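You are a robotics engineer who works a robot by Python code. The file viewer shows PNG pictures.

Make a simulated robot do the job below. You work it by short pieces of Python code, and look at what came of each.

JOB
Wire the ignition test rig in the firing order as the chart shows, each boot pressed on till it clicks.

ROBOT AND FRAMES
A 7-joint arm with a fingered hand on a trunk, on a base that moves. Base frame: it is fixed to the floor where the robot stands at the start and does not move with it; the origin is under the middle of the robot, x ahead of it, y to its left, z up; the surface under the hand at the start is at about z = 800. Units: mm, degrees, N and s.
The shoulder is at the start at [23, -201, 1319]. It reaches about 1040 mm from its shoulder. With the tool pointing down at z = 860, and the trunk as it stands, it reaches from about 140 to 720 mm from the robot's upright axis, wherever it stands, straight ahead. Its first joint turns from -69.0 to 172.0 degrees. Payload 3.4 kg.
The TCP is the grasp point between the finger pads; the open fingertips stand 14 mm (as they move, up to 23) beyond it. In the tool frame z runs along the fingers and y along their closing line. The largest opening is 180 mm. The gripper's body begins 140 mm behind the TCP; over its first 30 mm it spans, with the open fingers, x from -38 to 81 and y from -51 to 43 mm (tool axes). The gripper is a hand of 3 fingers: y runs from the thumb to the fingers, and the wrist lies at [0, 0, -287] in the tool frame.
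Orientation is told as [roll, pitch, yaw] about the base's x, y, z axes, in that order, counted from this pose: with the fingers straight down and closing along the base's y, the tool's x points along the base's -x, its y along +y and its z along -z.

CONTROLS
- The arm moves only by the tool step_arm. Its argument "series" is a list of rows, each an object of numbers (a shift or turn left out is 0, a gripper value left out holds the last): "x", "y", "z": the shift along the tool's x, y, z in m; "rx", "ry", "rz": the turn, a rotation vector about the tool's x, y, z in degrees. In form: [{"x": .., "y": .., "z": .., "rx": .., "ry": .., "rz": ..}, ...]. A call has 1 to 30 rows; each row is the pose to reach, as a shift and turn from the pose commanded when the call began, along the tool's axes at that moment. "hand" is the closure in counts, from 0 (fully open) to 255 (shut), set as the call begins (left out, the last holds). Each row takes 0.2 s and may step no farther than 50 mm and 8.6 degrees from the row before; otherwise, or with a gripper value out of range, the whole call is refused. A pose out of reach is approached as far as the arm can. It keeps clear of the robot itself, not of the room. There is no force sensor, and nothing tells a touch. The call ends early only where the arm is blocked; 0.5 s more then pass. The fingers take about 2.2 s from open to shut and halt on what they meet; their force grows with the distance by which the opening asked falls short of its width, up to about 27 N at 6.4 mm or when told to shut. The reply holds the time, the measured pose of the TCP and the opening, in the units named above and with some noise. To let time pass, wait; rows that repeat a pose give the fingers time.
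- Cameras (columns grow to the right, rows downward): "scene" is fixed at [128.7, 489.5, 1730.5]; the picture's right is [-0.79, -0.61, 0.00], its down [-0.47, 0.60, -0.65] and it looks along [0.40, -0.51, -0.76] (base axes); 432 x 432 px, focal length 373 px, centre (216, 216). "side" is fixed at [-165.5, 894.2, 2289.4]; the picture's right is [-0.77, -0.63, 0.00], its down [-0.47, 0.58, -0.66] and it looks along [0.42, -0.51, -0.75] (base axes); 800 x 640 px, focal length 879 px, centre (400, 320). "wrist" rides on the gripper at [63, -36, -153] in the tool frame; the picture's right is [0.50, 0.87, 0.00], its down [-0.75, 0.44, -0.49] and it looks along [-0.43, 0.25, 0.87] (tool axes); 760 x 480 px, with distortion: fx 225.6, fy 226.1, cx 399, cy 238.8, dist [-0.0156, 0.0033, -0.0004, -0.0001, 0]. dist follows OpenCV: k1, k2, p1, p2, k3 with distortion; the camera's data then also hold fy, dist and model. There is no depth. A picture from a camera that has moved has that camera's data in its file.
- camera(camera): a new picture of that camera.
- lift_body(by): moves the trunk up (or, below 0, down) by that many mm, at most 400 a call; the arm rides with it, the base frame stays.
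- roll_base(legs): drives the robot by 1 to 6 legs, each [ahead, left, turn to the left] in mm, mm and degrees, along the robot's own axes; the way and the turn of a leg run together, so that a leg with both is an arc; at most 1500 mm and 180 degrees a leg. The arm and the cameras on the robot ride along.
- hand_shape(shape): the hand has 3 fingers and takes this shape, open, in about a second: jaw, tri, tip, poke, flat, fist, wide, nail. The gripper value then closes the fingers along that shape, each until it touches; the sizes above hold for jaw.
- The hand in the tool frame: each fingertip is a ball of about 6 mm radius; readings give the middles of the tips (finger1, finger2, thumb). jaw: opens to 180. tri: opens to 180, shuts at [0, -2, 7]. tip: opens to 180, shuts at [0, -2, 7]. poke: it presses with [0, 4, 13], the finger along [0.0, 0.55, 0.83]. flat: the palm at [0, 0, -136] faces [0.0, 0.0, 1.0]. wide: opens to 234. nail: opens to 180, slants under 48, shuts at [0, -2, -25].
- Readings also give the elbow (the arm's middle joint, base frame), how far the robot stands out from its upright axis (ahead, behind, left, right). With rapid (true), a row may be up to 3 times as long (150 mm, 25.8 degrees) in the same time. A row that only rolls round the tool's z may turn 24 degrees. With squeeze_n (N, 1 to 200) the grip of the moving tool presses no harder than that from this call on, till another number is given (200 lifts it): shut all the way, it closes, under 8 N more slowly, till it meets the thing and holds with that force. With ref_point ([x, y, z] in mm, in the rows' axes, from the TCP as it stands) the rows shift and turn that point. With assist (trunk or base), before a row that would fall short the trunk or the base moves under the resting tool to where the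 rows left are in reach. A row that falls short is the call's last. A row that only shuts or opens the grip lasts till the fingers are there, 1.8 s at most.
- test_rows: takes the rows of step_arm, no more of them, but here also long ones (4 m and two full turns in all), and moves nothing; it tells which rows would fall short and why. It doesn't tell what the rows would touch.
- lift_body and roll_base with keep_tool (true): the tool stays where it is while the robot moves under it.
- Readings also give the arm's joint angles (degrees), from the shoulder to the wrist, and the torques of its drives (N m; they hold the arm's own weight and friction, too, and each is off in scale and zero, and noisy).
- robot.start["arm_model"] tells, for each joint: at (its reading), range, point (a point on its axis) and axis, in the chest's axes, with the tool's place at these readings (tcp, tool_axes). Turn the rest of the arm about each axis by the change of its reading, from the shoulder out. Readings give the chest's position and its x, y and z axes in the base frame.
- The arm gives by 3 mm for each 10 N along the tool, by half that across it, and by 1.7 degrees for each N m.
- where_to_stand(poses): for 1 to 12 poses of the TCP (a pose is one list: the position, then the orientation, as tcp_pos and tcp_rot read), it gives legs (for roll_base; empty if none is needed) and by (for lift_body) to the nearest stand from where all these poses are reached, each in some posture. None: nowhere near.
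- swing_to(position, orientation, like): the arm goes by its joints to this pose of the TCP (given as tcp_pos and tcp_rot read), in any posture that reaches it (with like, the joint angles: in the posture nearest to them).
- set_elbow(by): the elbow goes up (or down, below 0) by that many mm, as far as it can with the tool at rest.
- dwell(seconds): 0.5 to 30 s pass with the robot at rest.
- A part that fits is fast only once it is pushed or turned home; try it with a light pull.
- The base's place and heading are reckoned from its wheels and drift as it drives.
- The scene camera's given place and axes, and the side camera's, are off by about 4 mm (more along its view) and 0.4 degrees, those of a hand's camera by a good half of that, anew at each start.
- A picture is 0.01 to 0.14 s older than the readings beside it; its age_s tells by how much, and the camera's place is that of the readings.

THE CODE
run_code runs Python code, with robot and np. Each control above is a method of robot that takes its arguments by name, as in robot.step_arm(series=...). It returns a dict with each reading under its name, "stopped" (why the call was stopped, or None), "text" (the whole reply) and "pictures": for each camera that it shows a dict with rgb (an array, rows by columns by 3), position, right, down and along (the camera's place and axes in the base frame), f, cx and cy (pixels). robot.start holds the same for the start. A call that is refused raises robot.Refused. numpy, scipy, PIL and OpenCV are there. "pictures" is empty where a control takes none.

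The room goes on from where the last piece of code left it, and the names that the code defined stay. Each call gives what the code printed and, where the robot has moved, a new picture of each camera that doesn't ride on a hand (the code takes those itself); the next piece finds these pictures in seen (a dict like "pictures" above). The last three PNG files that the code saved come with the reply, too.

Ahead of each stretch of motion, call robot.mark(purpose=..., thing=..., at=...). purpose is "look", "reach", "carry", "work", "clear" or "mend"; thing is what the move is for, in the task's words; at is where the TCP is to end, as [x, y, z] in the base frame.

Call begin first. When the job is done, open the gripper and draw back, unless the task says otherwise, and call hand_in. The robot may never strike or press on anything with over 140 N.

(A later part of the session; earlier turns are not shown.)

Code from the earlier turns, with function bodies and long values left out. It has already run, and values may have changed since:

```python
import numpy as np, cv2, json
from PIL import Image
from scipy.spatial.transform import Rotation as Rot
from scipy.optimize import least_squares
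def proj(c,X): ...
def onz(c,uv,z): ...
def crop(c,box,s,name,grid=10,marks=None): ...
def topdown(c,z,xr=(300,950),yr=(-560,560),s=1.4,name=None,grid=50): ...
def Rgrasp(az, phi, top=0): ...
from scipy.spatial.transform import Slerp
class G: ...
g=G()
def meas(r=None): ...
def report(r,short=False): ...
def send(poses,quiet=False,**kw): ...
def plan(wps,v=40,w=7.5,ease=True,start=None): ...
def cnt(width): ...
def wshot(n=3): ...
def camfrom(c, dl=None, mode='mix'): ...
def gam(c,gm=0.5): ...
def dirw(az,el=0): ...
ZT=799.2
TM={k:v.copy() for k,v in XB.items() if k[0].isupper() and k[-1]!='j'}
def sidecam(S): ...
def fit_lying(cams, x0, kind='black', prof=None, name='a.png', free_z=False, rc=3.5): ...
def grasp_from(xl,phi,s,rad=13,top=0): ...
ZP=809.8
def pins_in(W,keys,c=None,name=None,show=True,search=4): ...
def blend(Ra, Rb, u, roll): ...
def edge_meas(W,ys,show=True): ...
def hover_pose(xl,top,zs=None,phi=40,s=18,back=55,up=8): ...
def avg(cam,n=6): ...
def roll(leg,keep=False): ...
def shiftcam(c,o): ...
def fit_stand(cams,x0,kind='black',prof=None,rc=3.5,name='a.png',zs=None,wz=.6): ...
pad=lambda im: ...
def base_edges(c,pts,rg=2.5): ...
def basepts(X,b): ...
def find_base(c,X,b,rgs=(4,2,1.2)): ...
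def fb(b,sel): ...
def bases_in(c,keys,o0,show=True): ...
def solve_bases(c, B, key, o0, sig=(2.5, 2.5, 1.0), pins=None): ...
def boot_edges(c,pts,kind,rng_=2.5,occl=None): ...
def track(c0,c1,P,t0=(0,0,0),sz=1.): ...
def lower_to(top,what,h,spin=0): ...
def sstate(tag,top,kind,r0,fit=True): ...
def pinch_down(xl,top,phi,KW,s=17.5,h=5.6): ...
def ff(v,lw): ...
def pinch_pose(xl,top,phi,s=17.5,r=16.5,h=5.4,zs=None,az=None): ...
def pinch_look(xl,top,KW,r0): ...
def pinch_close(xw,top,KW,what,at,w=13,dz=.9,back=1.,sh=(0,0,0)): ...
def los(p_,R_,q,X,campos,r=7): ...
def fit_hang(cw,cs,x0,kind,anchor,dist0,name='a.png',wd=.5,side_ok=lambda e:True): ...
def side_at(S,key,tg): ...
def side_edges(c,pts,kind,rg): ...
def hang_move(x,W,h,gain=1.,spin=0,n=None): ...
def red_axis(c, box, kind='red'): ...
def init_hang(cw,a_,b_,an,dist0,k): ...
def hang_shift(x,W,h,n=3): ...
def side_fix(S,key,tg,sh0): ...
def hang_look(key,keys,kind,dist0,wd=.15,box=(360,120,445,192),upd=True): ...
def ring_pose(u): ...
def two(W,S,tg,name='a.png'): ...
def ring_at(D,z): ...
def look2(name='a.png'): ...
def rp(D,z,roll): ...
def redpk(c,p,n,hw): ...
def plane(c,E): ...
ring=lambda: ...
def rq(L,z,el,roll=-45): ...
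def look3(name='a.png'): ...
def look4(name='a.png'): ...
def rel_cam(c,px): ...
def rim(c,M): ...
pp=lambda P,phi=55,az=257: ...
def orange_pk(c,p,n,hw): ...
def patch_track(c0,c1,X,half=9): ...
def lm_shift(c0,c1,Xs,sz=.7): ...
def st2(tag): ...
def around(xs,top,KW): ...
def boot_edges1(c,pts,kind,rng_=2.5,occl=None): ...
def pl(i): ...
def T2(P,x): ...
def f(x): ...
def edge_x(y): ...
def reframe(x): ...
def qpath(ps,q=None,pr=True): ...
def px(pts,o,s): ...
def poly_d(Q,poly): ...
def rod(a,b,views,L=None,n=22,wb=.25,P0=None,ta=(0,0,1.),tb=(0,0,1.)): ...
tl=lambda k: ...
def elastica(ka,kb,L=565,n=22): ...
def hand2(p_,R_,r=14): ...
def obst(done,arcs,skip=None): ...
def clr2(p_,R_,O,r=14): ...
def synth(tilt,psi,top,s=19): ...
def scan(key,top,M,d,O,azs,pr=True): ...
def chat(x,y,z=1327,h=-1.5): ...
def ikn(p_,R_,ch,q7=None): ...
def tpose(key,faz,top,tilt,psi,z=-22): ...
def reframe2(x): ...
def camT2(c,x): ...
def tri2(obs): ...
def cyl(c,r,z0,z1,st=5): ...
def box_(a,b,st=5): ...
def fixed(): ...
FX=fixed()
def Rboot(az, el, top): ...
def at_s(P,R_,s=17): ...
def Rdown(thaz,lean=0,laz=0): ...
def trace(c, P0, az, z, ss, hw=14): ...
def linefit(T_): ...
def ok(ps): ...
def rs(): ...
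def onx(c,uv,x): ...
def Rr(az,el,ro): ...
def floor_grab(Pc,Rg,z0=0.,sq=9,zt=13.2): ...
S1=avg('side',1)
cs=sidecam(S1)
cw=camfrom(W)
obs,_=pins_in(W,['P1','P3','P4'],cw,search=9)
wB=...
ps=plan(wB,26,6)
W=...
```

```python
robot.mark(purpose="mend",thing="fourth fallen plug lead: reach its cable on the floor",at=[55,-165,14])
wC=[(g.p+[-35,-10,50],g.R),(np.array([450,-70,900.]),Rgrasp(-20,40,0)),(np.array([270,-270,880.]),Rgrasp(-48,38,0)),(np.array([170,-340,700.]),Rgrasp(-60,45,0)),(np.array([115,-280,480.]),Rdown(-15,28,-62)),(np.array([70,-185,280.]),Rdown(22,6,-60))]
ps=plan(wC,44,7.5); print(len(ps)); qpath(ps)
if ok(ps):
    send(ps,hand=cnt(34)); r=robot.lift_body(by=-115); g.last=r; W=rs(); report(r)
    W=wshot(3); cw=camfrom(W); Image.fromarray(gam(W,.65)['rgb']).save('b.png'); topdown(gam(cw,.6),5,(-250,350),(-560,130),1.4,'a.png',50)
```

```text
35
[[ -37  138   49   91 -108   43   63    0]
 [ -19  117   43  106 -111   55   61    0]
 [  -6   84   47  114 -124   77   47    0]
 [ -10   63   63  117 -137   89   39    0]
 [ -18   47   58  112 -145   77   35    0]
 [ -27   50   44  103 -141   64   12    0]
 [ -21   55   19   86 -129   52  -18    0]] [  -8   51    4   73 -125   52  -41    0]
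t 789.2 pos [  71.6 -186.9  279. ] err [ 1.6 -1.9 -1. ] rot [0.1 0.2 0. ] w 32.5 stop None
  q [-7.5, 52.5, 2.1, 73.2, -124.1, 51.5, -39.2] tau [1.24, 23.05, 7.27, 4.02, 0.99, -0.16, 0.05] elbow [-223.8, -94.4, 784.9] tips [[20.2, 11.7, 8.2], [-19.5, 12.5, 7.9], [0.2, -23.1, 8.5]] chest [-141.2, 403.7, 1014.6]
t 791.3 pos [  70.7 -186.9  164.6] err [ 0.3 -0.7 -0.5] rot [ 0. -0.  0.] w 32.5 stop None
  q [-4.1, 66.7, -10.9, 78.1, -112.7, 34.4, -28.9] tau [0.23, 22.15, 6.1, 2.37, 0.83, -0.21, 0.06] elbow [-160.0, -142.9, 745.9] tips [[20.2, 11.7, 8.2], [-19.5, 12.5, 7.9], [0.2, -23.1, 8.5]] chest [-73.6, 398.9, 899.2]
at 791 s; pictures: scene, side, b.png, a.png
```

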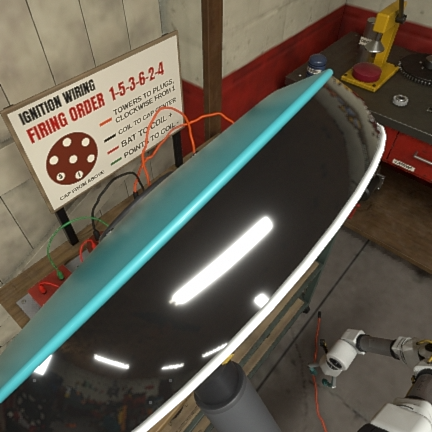

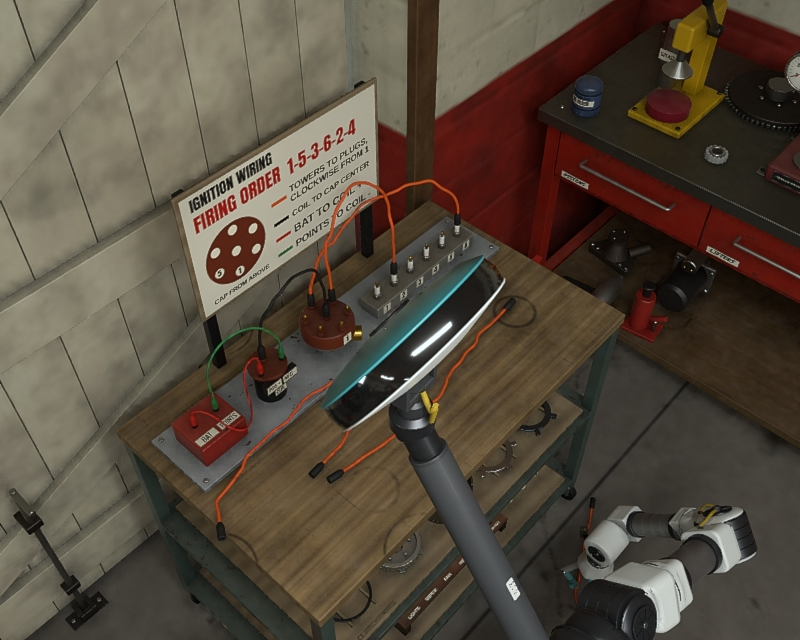

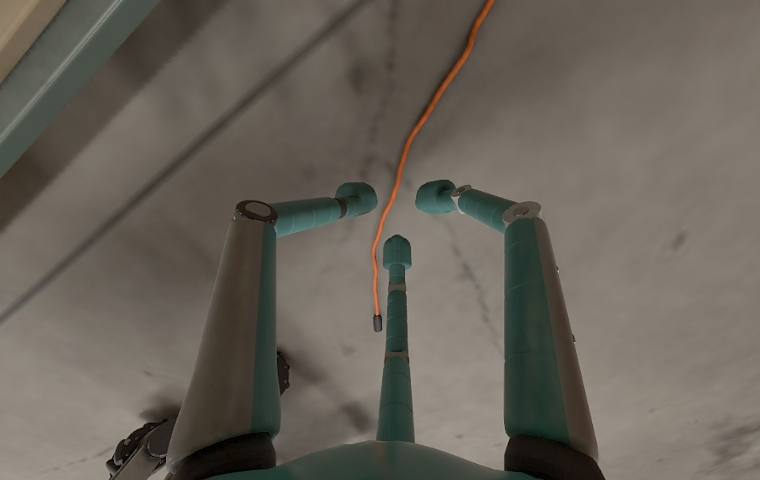

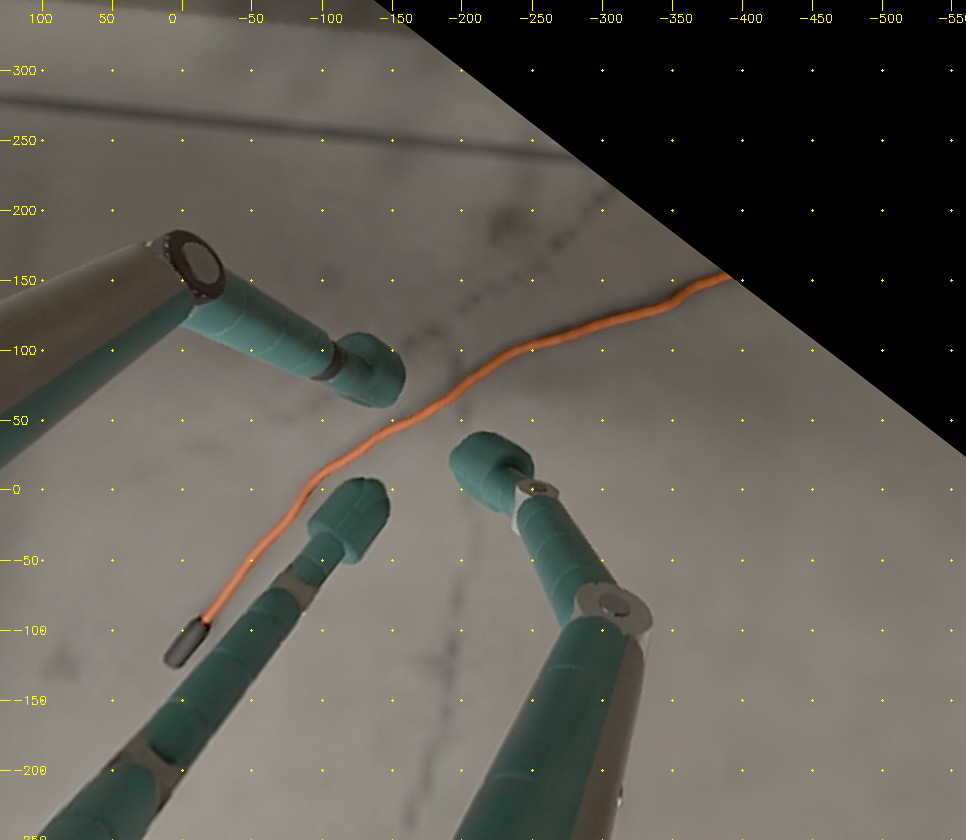

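```python
Pc=np.array([70,-193,3.5]); azc=126; Rg=Rdown(azc-90)
ps=plan([(np.r_[Pc[:2]+(g.p-Pc)[:2]*.2,85],blend(g.R,Rg,.8,0)),(np.r_[Pc[:2],34],Rg)],32)
if ok(ps+[(np.r_[Pc[:2],8],Rg)]):
    send(ps,hand=cnt(28)); W=wshot(3); cw=camfrom(W); T_=trace(cw,Pc,azc,3.5,np.arange(-40,41,8),18); print(T_.round(1)); crop(gam(W,.7),(300,100,500,300),4,'b.png',grid=0,marks=proj(cw,T_[:,:3]))
```

```text
t 793.2 pos [  68.9 -195.    32.6] err [-1.1 -2.  -1.4] rot [ 0.1 -0.1 -0.2] w 26.7 stop None
  q [22.5, 45.4, -18.8, 37.5, -99.9, 37.4, -82.6] tau [0.78, 24.36, 4.68, 2.4, 0.68, -0.22, 0.13] elbow [-104.3, -60.9, 608.2] tips [[16.0, 10.0, 8.2], [-16.8, 10.6, 6.2], [0.1, -20.6, 7.1]] chest [-73.7, 399.3, 899.2]
[[  93.5 -225.4    3.5    7.5  -40. ]
 [  89.1 -218.7    3.5    6.8  -32. ]
 [  84.5 -212.1    3.5    7.5  -24. ]
 [  79.7 -205.7    3.5    7.8  -16. ]
 [  74.6 -199.5    3.5    7.2   -8. ]
 [  69.1 -193.7    3.5    7.2    0. ]
 [  63.8 -187.6    3.5    8.8    8. ]
 [  60.1 -180.4    3.5    6.8   16. ]
 [  56.  -173.5    3.5    7.2   24. ]
 [  51.7 -166.7    3.5    8.2   32. ]
 [  48.1 -159.5    3.5    8.5   40. ]]
at 793 s; pictures: scene, side, b.png
```

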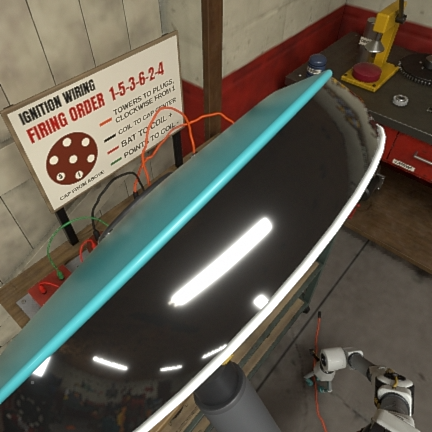

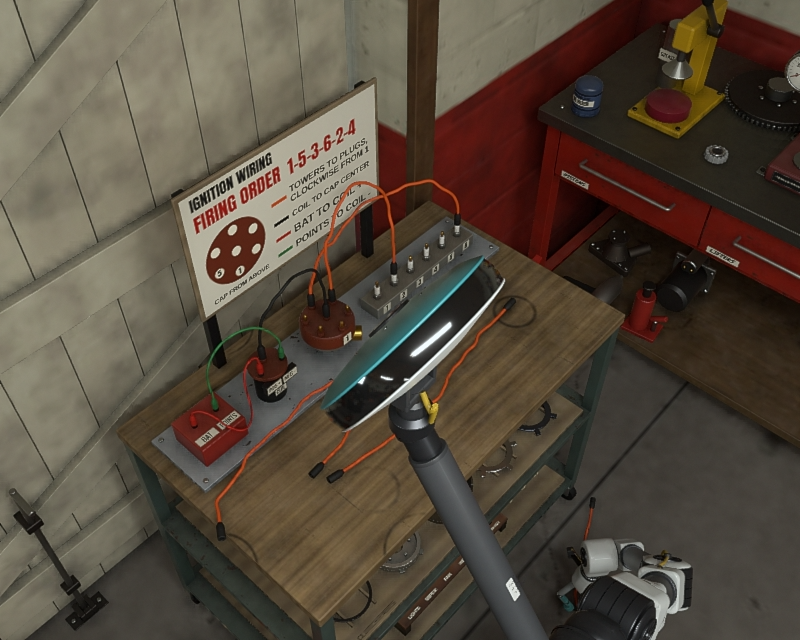

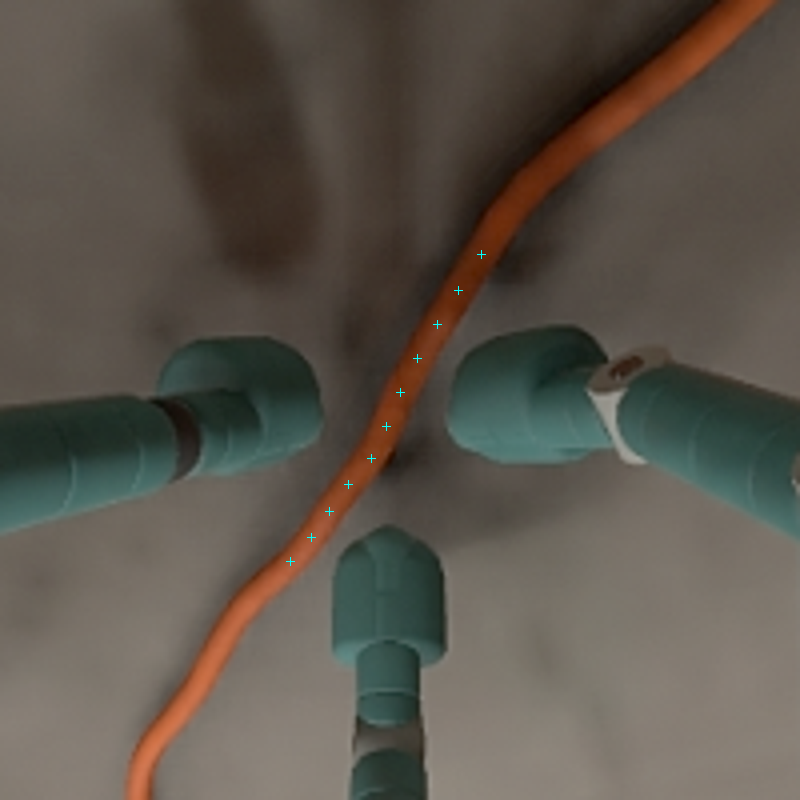

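```python
g.p=meas()[0]+[0,0,.3]
Pc,azc=linefit(T_[(T_[:,4]>=-24)&(T_[:,4]<=8)]); print(Pc,azc); Rg=Rdown(azc-90)
W=floor_grab(Pc+dirw(azc+90)*2,Rg,sq=8,zt=12.8)
```

```text
[  74.33822437 -199.73663932    3.5       ] 130.46901675860013
down F [-1.6  0.2  9.2] err [-0.2  1.2  1.3] tipz [6.9 6.9 7.7]
shut 6.2 [[8.7, 5.9, 7.3], [-13.5, 8.0, 7.6], [-0.4, -8.5, 8.1]]
lift 2.4 [[8.7, 5.9, 7.3], [-6.6, 3.5, 8.8], [0.6, -10.9, 8.4]]
at 798 s; pictures: scene, side, a.png
```

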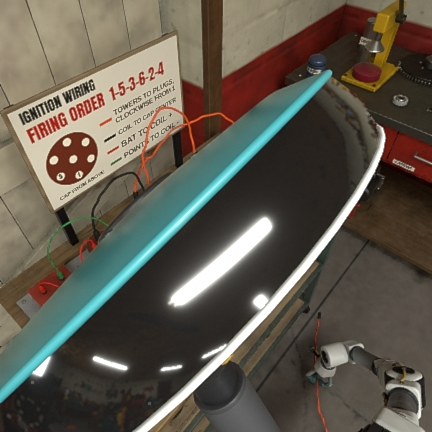

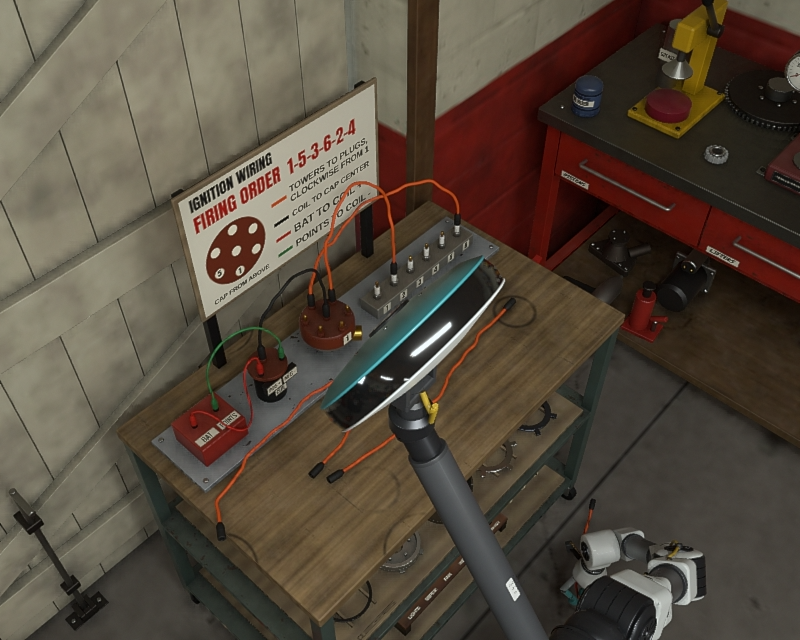

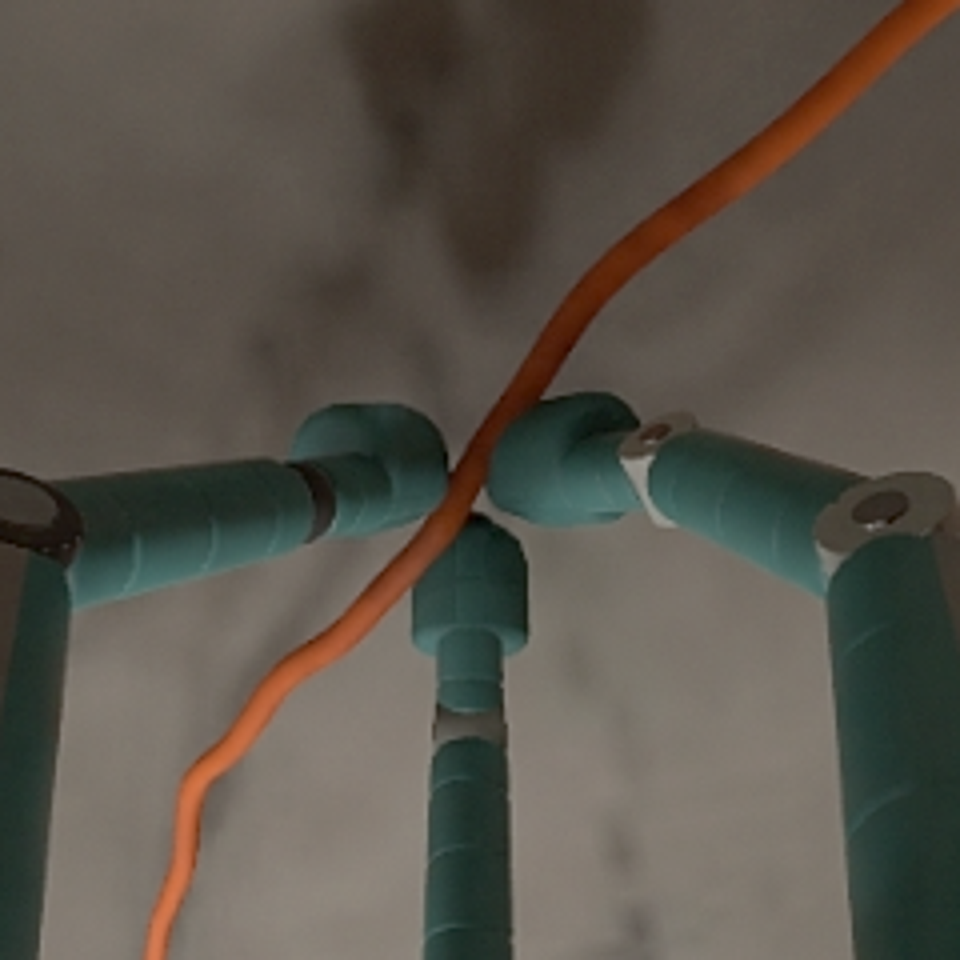

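```python
robot.mark(purpose="mend",thing="fourth fallen plug lead: carry back to the bench",at=[520,60,820])
ps=plan([(g.p+[0,10,70],g.R),(np.array([85,-140,240.]),Rdown(25,10,-20)),(np.array([120,-60,400.]),Rdown(3,32,-15))],34,7)
if ok(ps):
    send(ps,squeeze_n=7); r=robot.lift_body(by=400); g.last=r; W=rs(); report(r); print(r['stopped'],r['trunk travel left (down, up)']); Image.fromarray(gam(W,.7)['rgb']).save('a.png')
```

```text
t 801.6 pos [121.1 -58.7 398.9] err [ 1.1  1.3 -1.1] rot [ 0.  -0.2 -0.3] w 2.6 stop None
  q [-44.5, 41.4, 42.5, 131.0, -138.7, 38.2, 6.2] tau [-9.67, 4.25, 6.86, 4.94, 1.01, -0.53, 0.06] elbow [-345.9, -54.5, 808.4] tips [[2.3, 6.2, 5.9], [-5.2, 4.9, 7.6], [0.7, -8.5, 6.2]] chest [-76.2, 400.5, 900.8]
t 807.0 pos [120.  -56.9 799.2] err [-0.3 -0.3 -0.2] rot [ 0. -0. -0.] w 2.6 stop None
  q [-34.2, 37.6, 28.9, 120.1, -140.9, 64.4, -5.9] tau [-1.08, 16.16, 7.52, 6.64, 1.14, -0.45, 0.15] elbow [-385.3, -31.1, 1039.9] tips [[2.3, 6.2, 5.9], [-5.2, 4.9, 7.6], [0.7, -8.5, 6.2]] chest [-237.2, 406.6, 1296.7]
None [-406.0, 136.0]
at 808 s; pictures: scene, side, a.png
```

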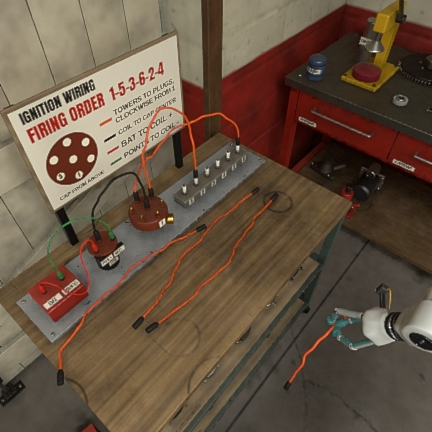

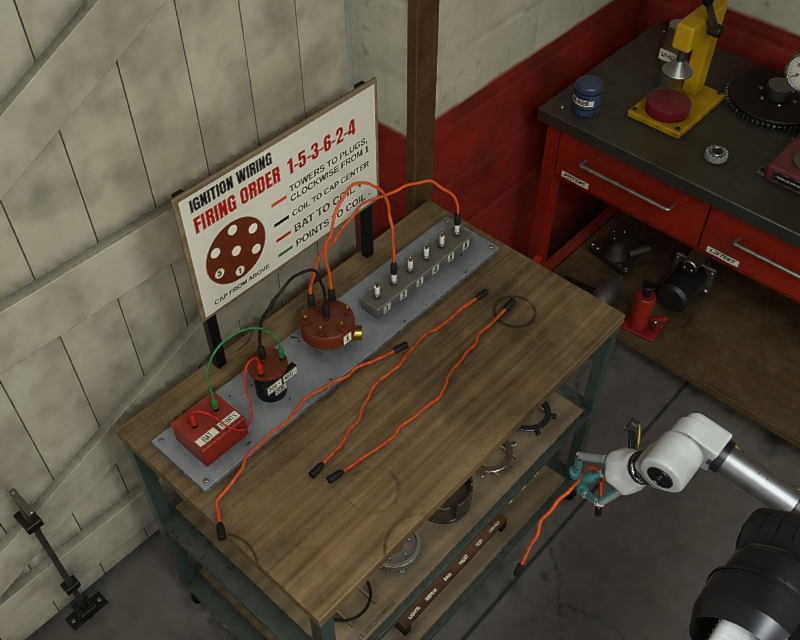

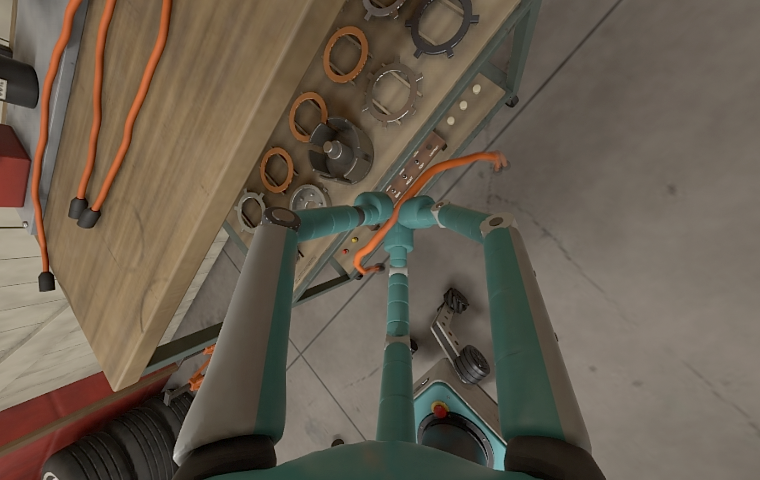

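```python
wA=[(np.array([190,-170,930.]),Rgrasp(-22,42,0)),(np.array([245,-215,1110.]),Rgrasp(-28,32,0)),(np.array([370,-130,1180.]),Rgrasp(-15,27,0)),(np.array([505,-30,1160.]),Rgrasp(-3,25,0))]
ps=plan(wA,40,7); print(len(ps)); qpath(ps)
if ok(ps):
    send(ps); S1=avg('side',1); W=wshot(1); Image.fromarray(gam(W,.7)['rgb']).save('a.png'); crop(gam(S1,.8),(330,220,530,440),4,'b.png',grid=20)
```

```text
20
[[ -34   38   31  118 -139   63   -6    0]
 [ -28   37   40  115 -136   62    0    0]
 [ -21   40   46  117 -136   67    8    0]
 [ -12   49   46  117 -138   74   15    0]
 [   3   57   32  112 -134   71   17    0]
 [  24   54   10  104 -136   67   13    0]
 [  36   45   -1   94 -138   62    5    0]] [  36   45   -2   93 -138   62    4    0]
t 815.4 pos [ 506.5  -29.4 1160.7] err [1.5 0.6 0.7] rot [-0.1 -0.3  0.3] w 2.5 stop None
  q [36.5, 46.9, -4.3, 94.4, -137.0, 60.5, 6.8] tau [19.57, 15.37, 7.77, 5.31, 0.96, -0.81, 0.06] elbow [-60.1, -74.6, 1103.7] tips [[2.3, 6.2, 5.9], [-5.2, 4.9, 7.6], [0.7, -8.5, 6.2]] chest [-234.2, 405.9, 1300.3]
at 816 s; pictures: scene, side, a.png, b.png
```

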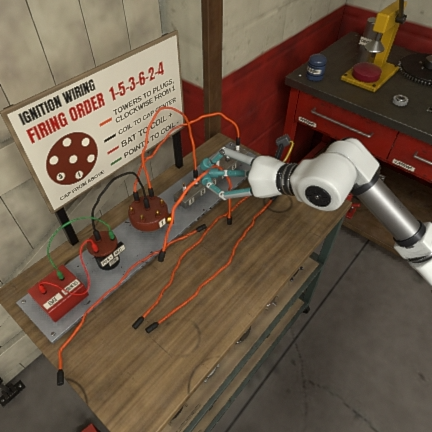

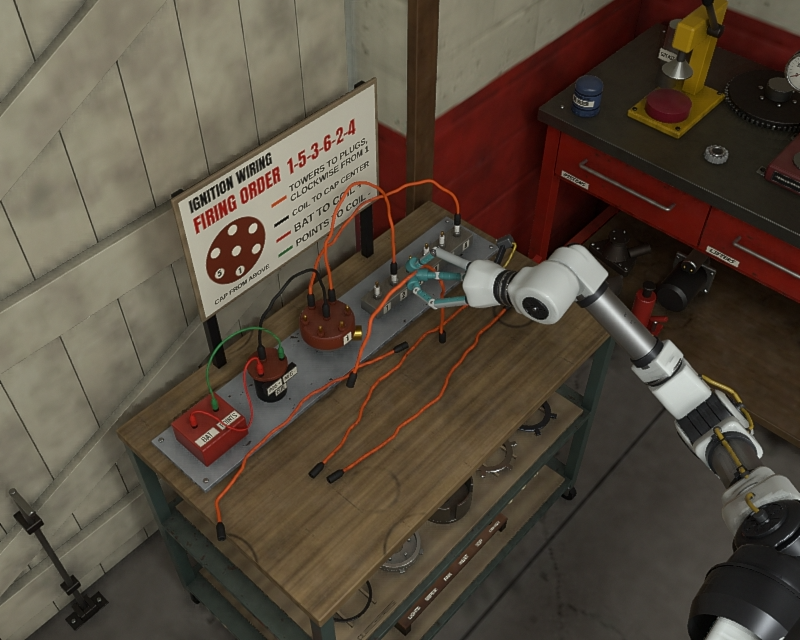

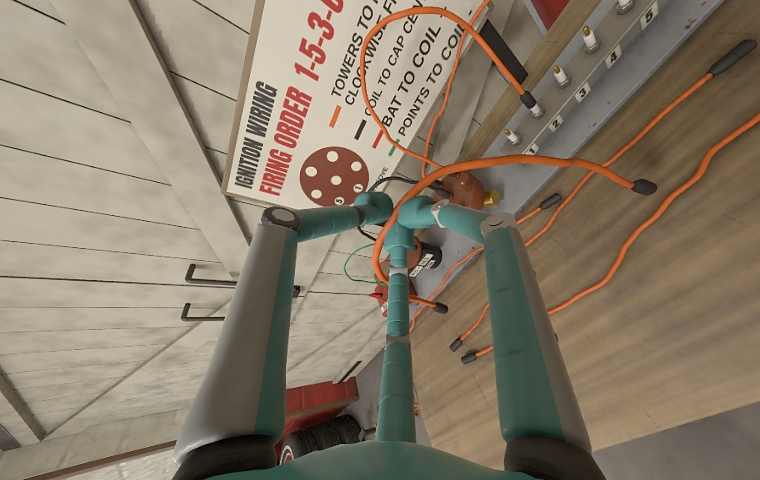

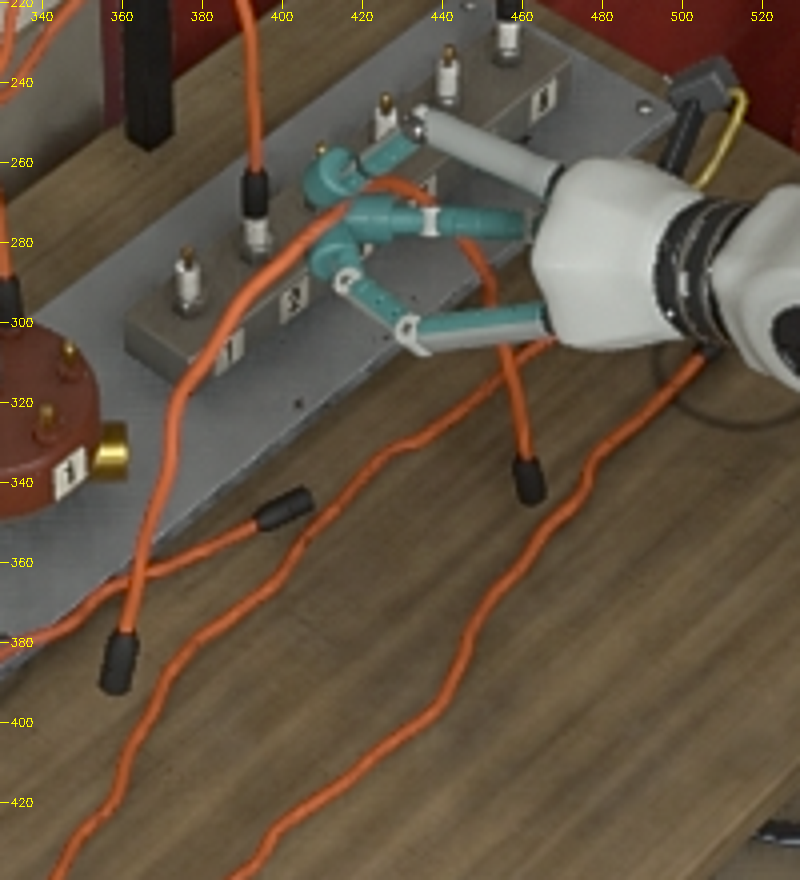

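```python
wB=[(np.array([440,-95,1135.]),Rr(-3,27,10)),(np.array([412,-85,1090.]),Rr(-2,29,16)),(np.array([408,-25,1035.]),Rr(-1,31,20)),(np.array([408,30,985.]),Rr(0,33,20)),(np.array([408,40,940.]),Rr(0,35,15)),(np.array([410,10,885.]),Rr(-2,38,6)),(np.array([412,-20,845.]),Rr(-4,42,0)),(np.array([412,-25,822.]),Rr(-4,46,0))]
ps=plan(wB,24,6)
if ok(ps):
    send(ps); W=wshot(1); Image.fromarray(gam(W,.7)['rgb']).save('a.png')
```

```text
t 824.5 pos [415.1 -26.2 821.7] err [ 3.1 -1.2 -0.3] rot [-0.4 -0.1  0.2] w 2.7 stop None
  q [13.1, 40.3, -4.5, 86.3, -141.8, 52.4, 2.5] tau [14.55, 17.41, 7.34, 6.93, 1.03, -0.49, 0.12] elbow [-140.7, -40.0, 1022.0] tips [[2.3, 6.2, 5.9], [-4.0, 5.1, 7.8], [0.7, -8.5, 6.2]] chest [-234.1, 406.2, 1299.9]
at 825 s; pictures: scene, side, a.png
```

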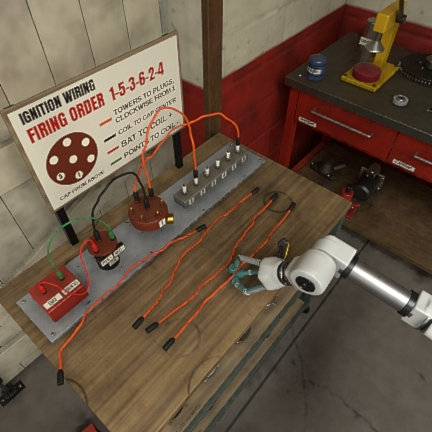

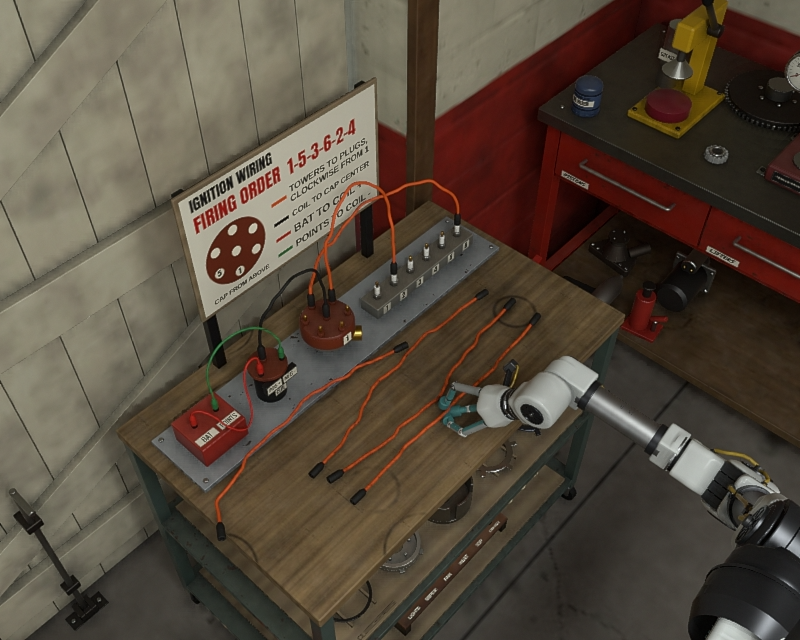

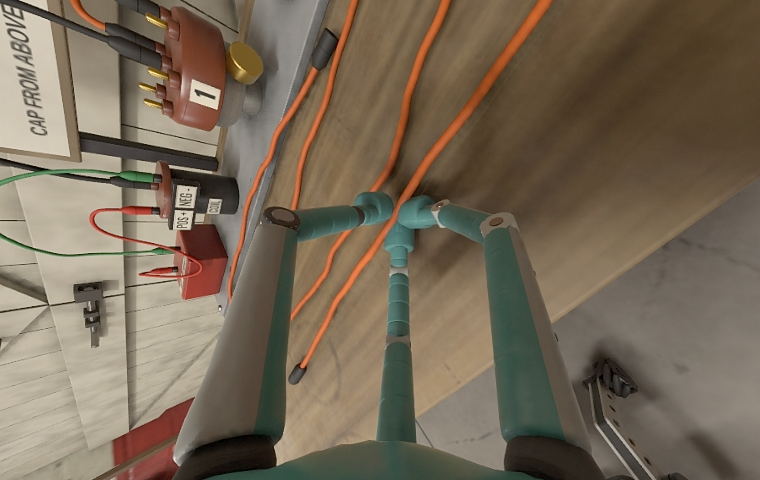

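```python
robot.mark(purpose="clear",thing="fourth plug lead, back on the bench",at=[400,0,900])
p0=g.p.copy(); ps=plan([(p0+[0,0,4],Rr(-4,56,0)),(p0+[-3,0,14],Rr(-4,66,0)),(p0+[-10,4,45],Rr(0,70,0)),(p0+[-30,40,95],Rdown(20,14,30))],14,6.5)
if ok(ps):
    send(ps,hand=cnt(36)); W=wshot(1); Image.fromarray(gam(W,.7)['rgb']).save('a.png')
```

```text
t 827.8 pos [383.1  14.7 916. ] err [ 1.1 -0.3 -1. ] rot [-0.1 -0.1  0.3] w 36.6 stop None
  q [41.9, 41.8, -16.4, 74.3, -128.3, 96.3, -20.2] tau [22.7, 12.85, 7.05, 5.85, 1.25, -0.24, 0.11] elbow [-24.9, -47.3, 1101.0] tips [[20.6, 12.1, 7.0], [-21.8, 12.1, 6.9], [0.7, -24.8, 7.2]] chest [-232.0, 405.0, 1301.5]
at 828 s; pictures: scene, side, a.png
```

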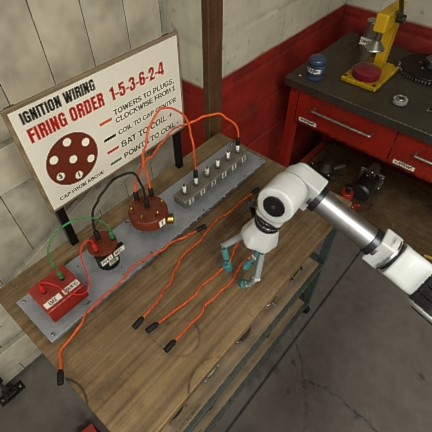

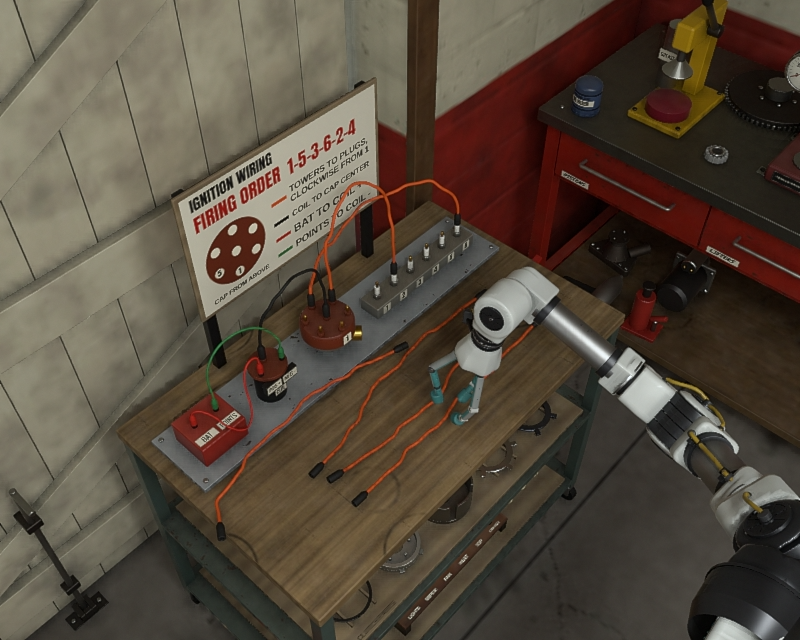

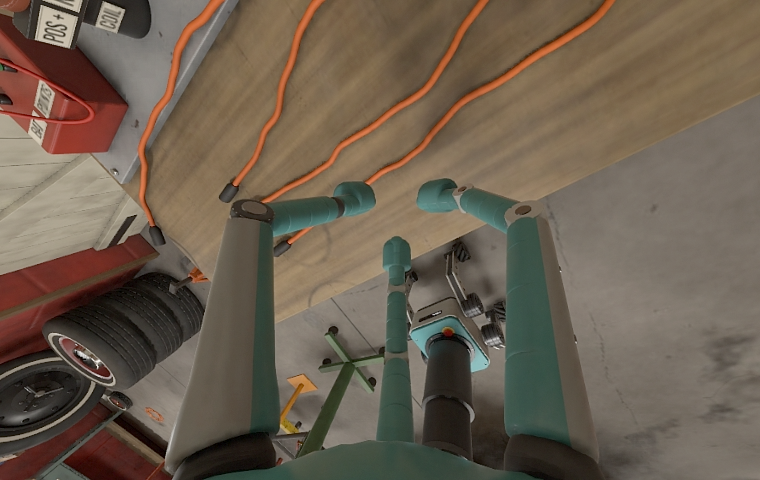

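```python
W=wshot(4); cw=camfrom(W); Sd=avg('side',5); cs=sidecam(Sd); g.Sd=Sd
E1,E2=onz(cw,(755,97),ZT),onz(cw,(280,320),ZT); print(E1.round(),E2.round()); ex=E1[0]+(E2[0]-E1[0])*(270-E1[1])/(E2[1]-E1[1]); print('edge at 270',ex,g.last['robot x, y, heading'])
xFs=fit_lying([cs],np.r_[onz(cs,(312.5,475),ZT+8),106,0],name=None); xFw=fit_lying([cw],np.r_[onz(cw,(224,199),ZT+8),106,0],name='a.png')
xEw=fit_stand([cw],np.r_[onz(cw,(159,242),ZT+8),128,0],name='b.png',wz=.05)
topdown(cs,ZT+6,(300,800),(-520,560),1.3,'c.png');
```

```text
[ 277. -248.  799.] [342. 387. 799.]
edge at 270 330.4016173275421 [-240.8, 413.8, -2.6]
mouth [548.8 275.  807.1] az,el [91.3  0.1] tail [549.5 239.7 807.1] [35]
mouth [546.5 257.1 807.1] az,el [90.1  0.2] tail [546.5 221.8 807. ] [39]
mouth [591.4 463.3 807.3] az,el [140.4   3.6] tail [618.6 440.9 805.1] [39]
at 828 s; pictures: a.png, b.png, c.png
```

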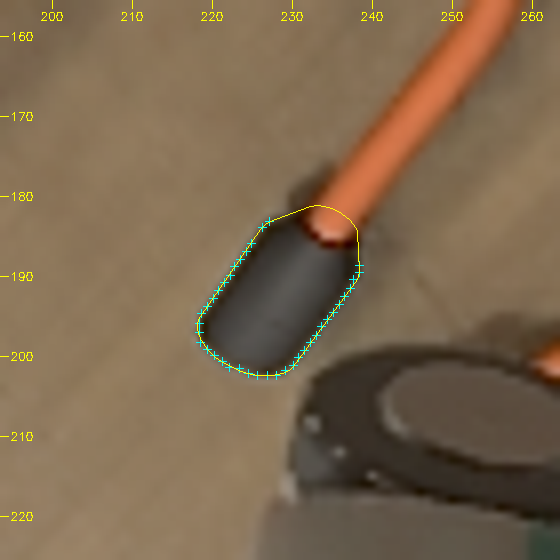

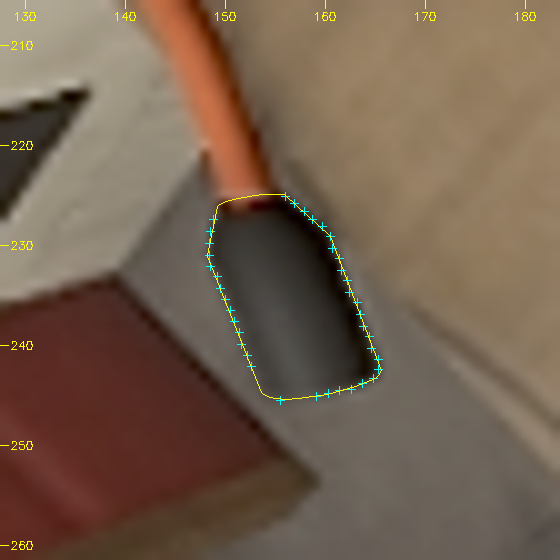

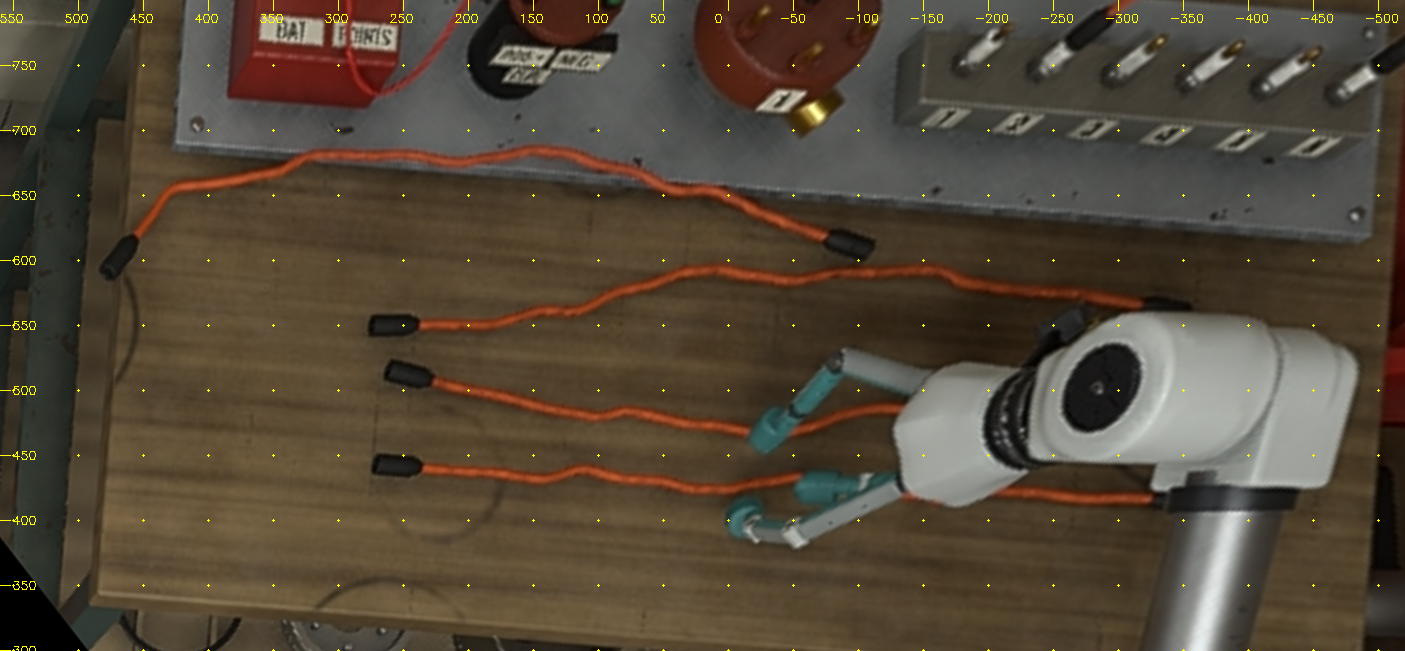

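```python
ph,Rh,pg=hover_pose(xFw,0,phi=43,s=18.5); D_=np.array([293,-153,0.]); pp=ph-D_+[0,0,22]
robot.mark(purpose="reach",thing="orange plug lead: boot for tower 3",at=list(pg.round()))
tw=np.degrees(Rot.from_matrix(blend(g.R,Rh,(1,0),0).T@Rh).as_rotvec()[2])
ps=plan([(g.p+(pp-g.p)*u+[0,0,25*np.sin(np.pi*u)],blend(g.R,Rh,u,tw)) for u in(.33,.66,1)],42,7.5); qpath(ps)
if ok(ps):
    send(ps,hand=cnt(22)); roll([298,-139.5,0]); W=rs(); W=wshot(4); g.W1=W; cw=camfrom(W); Image.fromarray(gam(W,.75)['rgb']).save('b.png'); print(g.last['chest axes'])
```

```text
[[  41   42  -16   75 -126   96  -22    0]
 [  38   41  -15   80 -120   98  -29    0]
 [  35   39  -15   84 -114   98  -37    0]
 [  32   37  -16   87 -109   96  -45    0]
 [  28   33  -16   89 -106   93  -55    0]
 [  24   29  -18   89 -103   90  -67    0]
 [  23   28  -19   88 -102   88  -73    0]] [  23   28  -19   88 -102   88  -73    0]
t 831.6 pos [253.4 350.1 884.7] err [-0.2 -0.6 -1.5] rot [0.1 0.  0.5] w 22.0 stop None
  q [23.1, 27.5, -18.7, 88.6, -102.2, 88.6, -72.7] tau [17.64, 6.99, 6.09, 6.61, 1.44, -0.35, 0.04] elbow [-72.4, 34.9, 994.5] tips [[14.8, 8.4, 7.7], [-14.8, 8.7, 6.6], [-0.2, -16.9, 7.6]] chest [-234.3, 407.2, 1299.4]
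None [ 55.6 259.1  -3.3]
t 834.2 pos [549.7 189.1 885.1] err [ 0.5 -0.8 -1.1] rot [ 0.2 -0.1  0.3] w 22.0 stop None
  q [23.1, 27.5, -18.7, 88.7, -102.1, 88.7, -72.7] tau [17.61, 8.42, 6.33, 6.74, 1.58, -0.31, 0.03] elbow [217.8, -123.0, 992.0] tips [[14.8, 8.4, 7.7], [-14.8, 8.7, 6.6], [-0.2, -16.9, 7.6]] chest [62.3, 252.7, 1300.0]
[[0.9981, -0.06, -0.0155], [0.0601, 0.9982, 0.0039], [0.0152, -0.0048, 0.9999]]
at 834 s; pictures: scene, side, b.png
```

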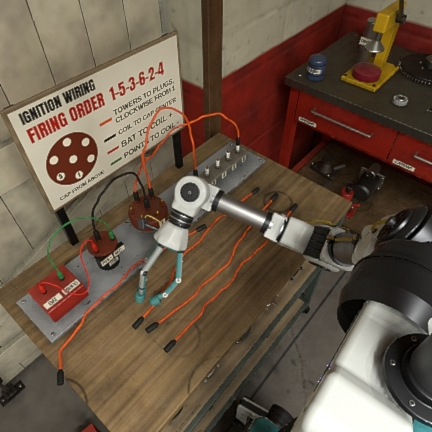

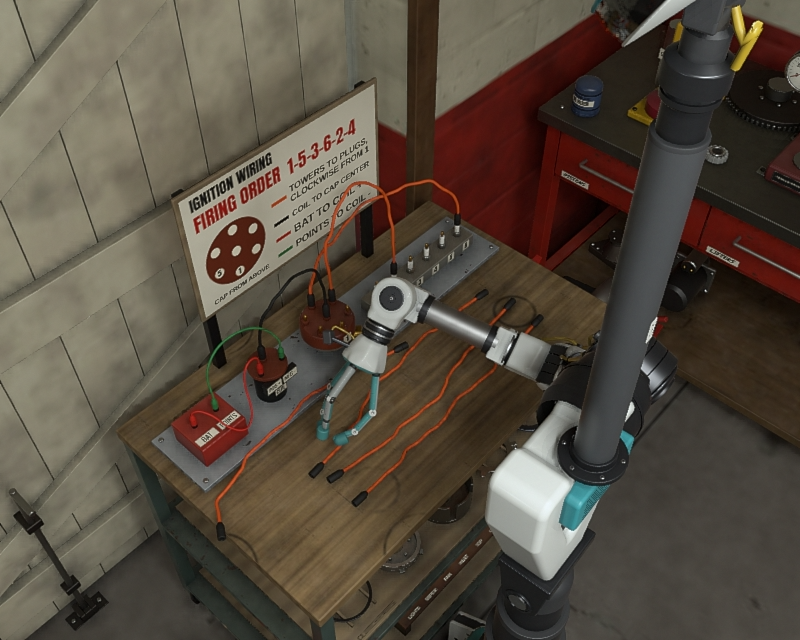

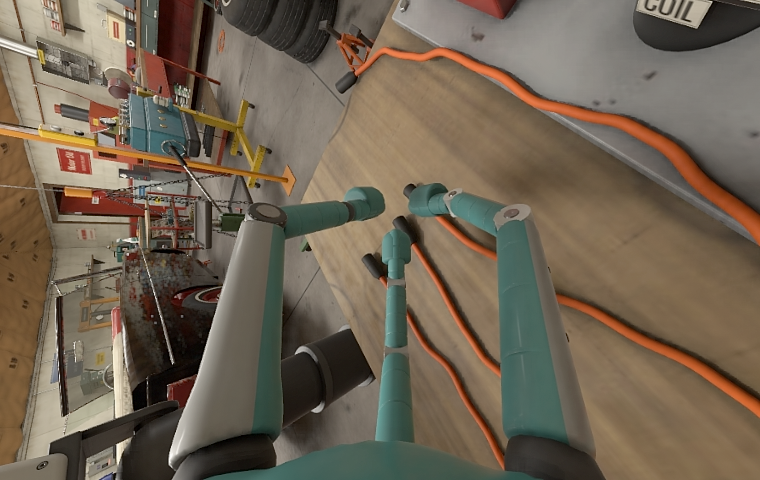

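```python
c0=camT2(g.c_before,g.sx)
L0=[(474,45,ZP),(450,73,ZP),(369,59,ZP),(322,56,ZP)]; L1=[(650,75),(598,103),(478,36),(404,5)]
for l0,l1 in zip(L0,L1): X=onz(c0,l0[:2],l0[2]); print(X.round(1),(onz(cw,l1,ZP)-X).round(1))
Wq=dict(W); ims=[crop(gam(c0,.7),(300,20,500,100),4,None,grid=20),crop(gam(cw,.7),(385,0,685,125),3,None,grid=20)]
Image.fromarray(ims[0]).save('a.png'); Image.fromarray(ims[1]).save('b.png')
xl=fit_lying([cw],np.r_[onz(cw,(408,188),ZT+8),90,0],name=None); xD=fit_lying([cw],np.r_[onz(cw,(398,220),ZT+8),78,0],name=None); xB=fit_lying([cw],np.r_[onz(cw,(367,258),ZT+8),86,0],name='c.png')
xDs=fit_lying([cs],[515,263,ZT+8,78,0],name=None); xBs=fit_lying([cs],[443,273,ZT+8,86,0],name=None)
```

```text
[707.5 165.4 809.8] [ -3.1 -27.3   0. ]
[686.2 178.7 809.8] [ -3.4 -27.6   0. ]
[697.3 300.4 809.8] [  1.7 -29.5   0. ]
[701.7 415.1 809.8] [  5.7 -27.8   0. ]
mouth [549.9 252.4 807.1] az,el [94.5 -0.1] tail [552.7 217.2 807.1] [19]
mouth [514.9 242.5 807.2] az,el [74.  -0.1] tail [505.1 208.6 807.2] [23]
mouth [442.6 254.2 807.3] az,el [88.   0.4] tail [441.4 218.9 807. ] [40]
mouth [515.1 262.8 807.1] az,el [75.8  0. ] tail [506.5 228.6 807.1] [35]
mouth [442.6 272.2 807.1] az,el [85.6  0.1] tail [439.9 237.  807.1] [37]
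at 834 s; pictures: a.png, b.png, c.png
```

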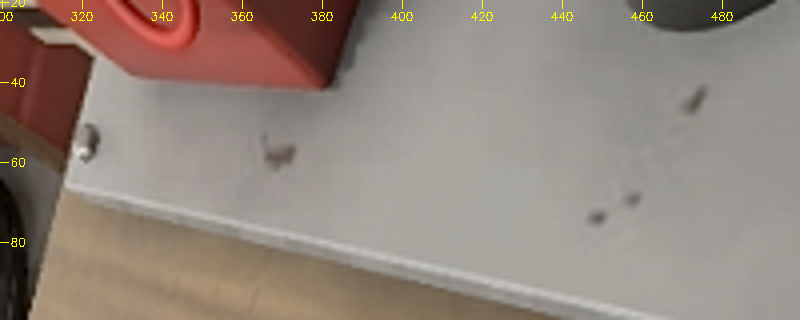

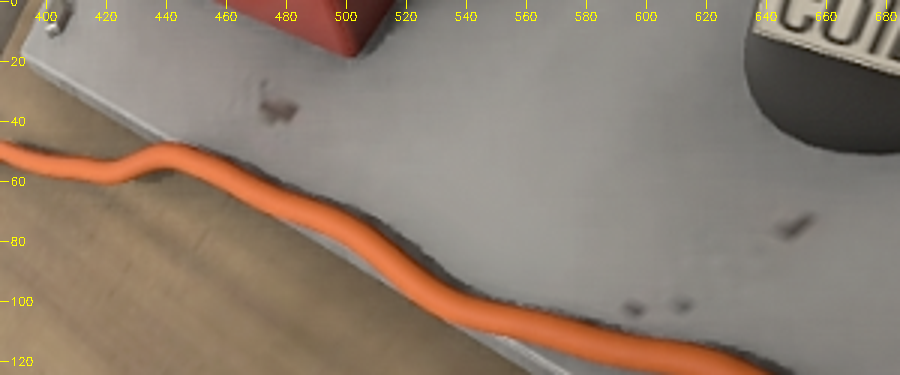

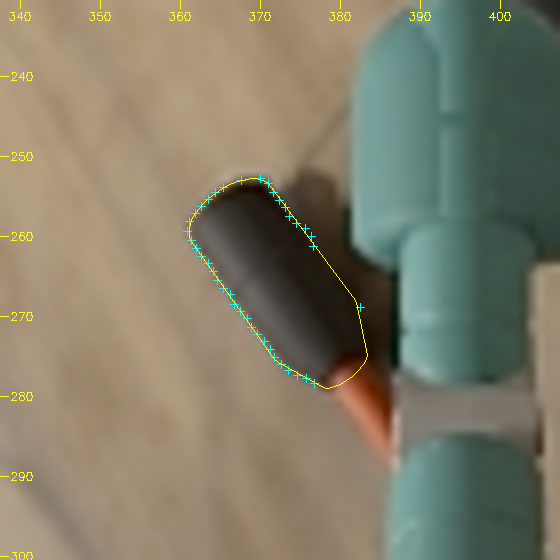

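```python
A_=[onz(c0,l[:2],l[2]) for l in L0]+[xFs[:3],xDs[:3],xBs[:3]]; B_=[onz(cw,l,ZP) for l in[(649.3,75),(596,102.3),(477.5,35.7),(404,5)]]+[xl[:3],xD[:3],xB[:3]]
s=least_squares(lambda x:np.concatenate([(T2(a,x)-b)[:2] for a,b in zip(A_,B_)]),np.zeros(3),loss='soft_l1'); print(s.x,s.fun.round(1)); reframe2(s.x); g.sx2=s.x
lab=T2(FX['label'][0],s.x); FX=fixed(); FX['label']=(lab,0); g.lab=lab
Sd=avg('side',5); cs=sidecam(Sd); xFs=fit_lying([cs],[550,252.5,ZT+8,89.3,0],name=None)
xl=np.r_[(xl[:2]+xFs[:2])/2,ZT+8,89.5,0]; g.xl=xl; print(xl)
xy,Rg=grasp_from(xl,44,17.5,top=0); pg=np.r_[xy,ZT+18.4]; d0=g.p-pg; Sf=Slerp([0,1],Rot.from_matrix([g.R,Rg]))
ps=[(pg+d0*[a**1.5,a**1.5,a],Sf(1-a*a).as_matrix()) for a in (.8,.55,.32,.16,.06,0)]; r0=g.last
if ok(ps):
    send(ps,hand=cnt(21),quiet=True); pm,Rm=meas(); x=pinch_look(xl,0,{},r0); print(g.last['elbow'])
```

```text
[ -9.66758092 -27.3318218   -2.11765788] [-0.4 -0.7  0.4 -0.7 -0.3  1.4 -0.1  0.1 -0.5  0.7  0.4 -0.4  0.6  0. ]
mouth [549.4 253.1 807.1] az,el [89.   0.1] tail [548.8 217.8 807.1] [35]
[549.64076172 252.74437046 807.2         89.5          0.        ]
mouth [550.5 253.2 806.8] az,el [89.3  0.3] tail [550.1 217.9 806.6] [43]
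F [ 0.2 -3.6  2.1] err [-0.4  0.3  1.3] in tool [ 1.1 -4.4 21.1 44.1  0.5] tips: s [18.3 19.7  1. ] side [-13.8  15.8   1.3] up [ 1.   0.7 18.4] z [ 9.2  8.8 26.6]
[212.2, -93.2, 974.0]
at 836 s; pictures: scene, side, a.png, b.png
```

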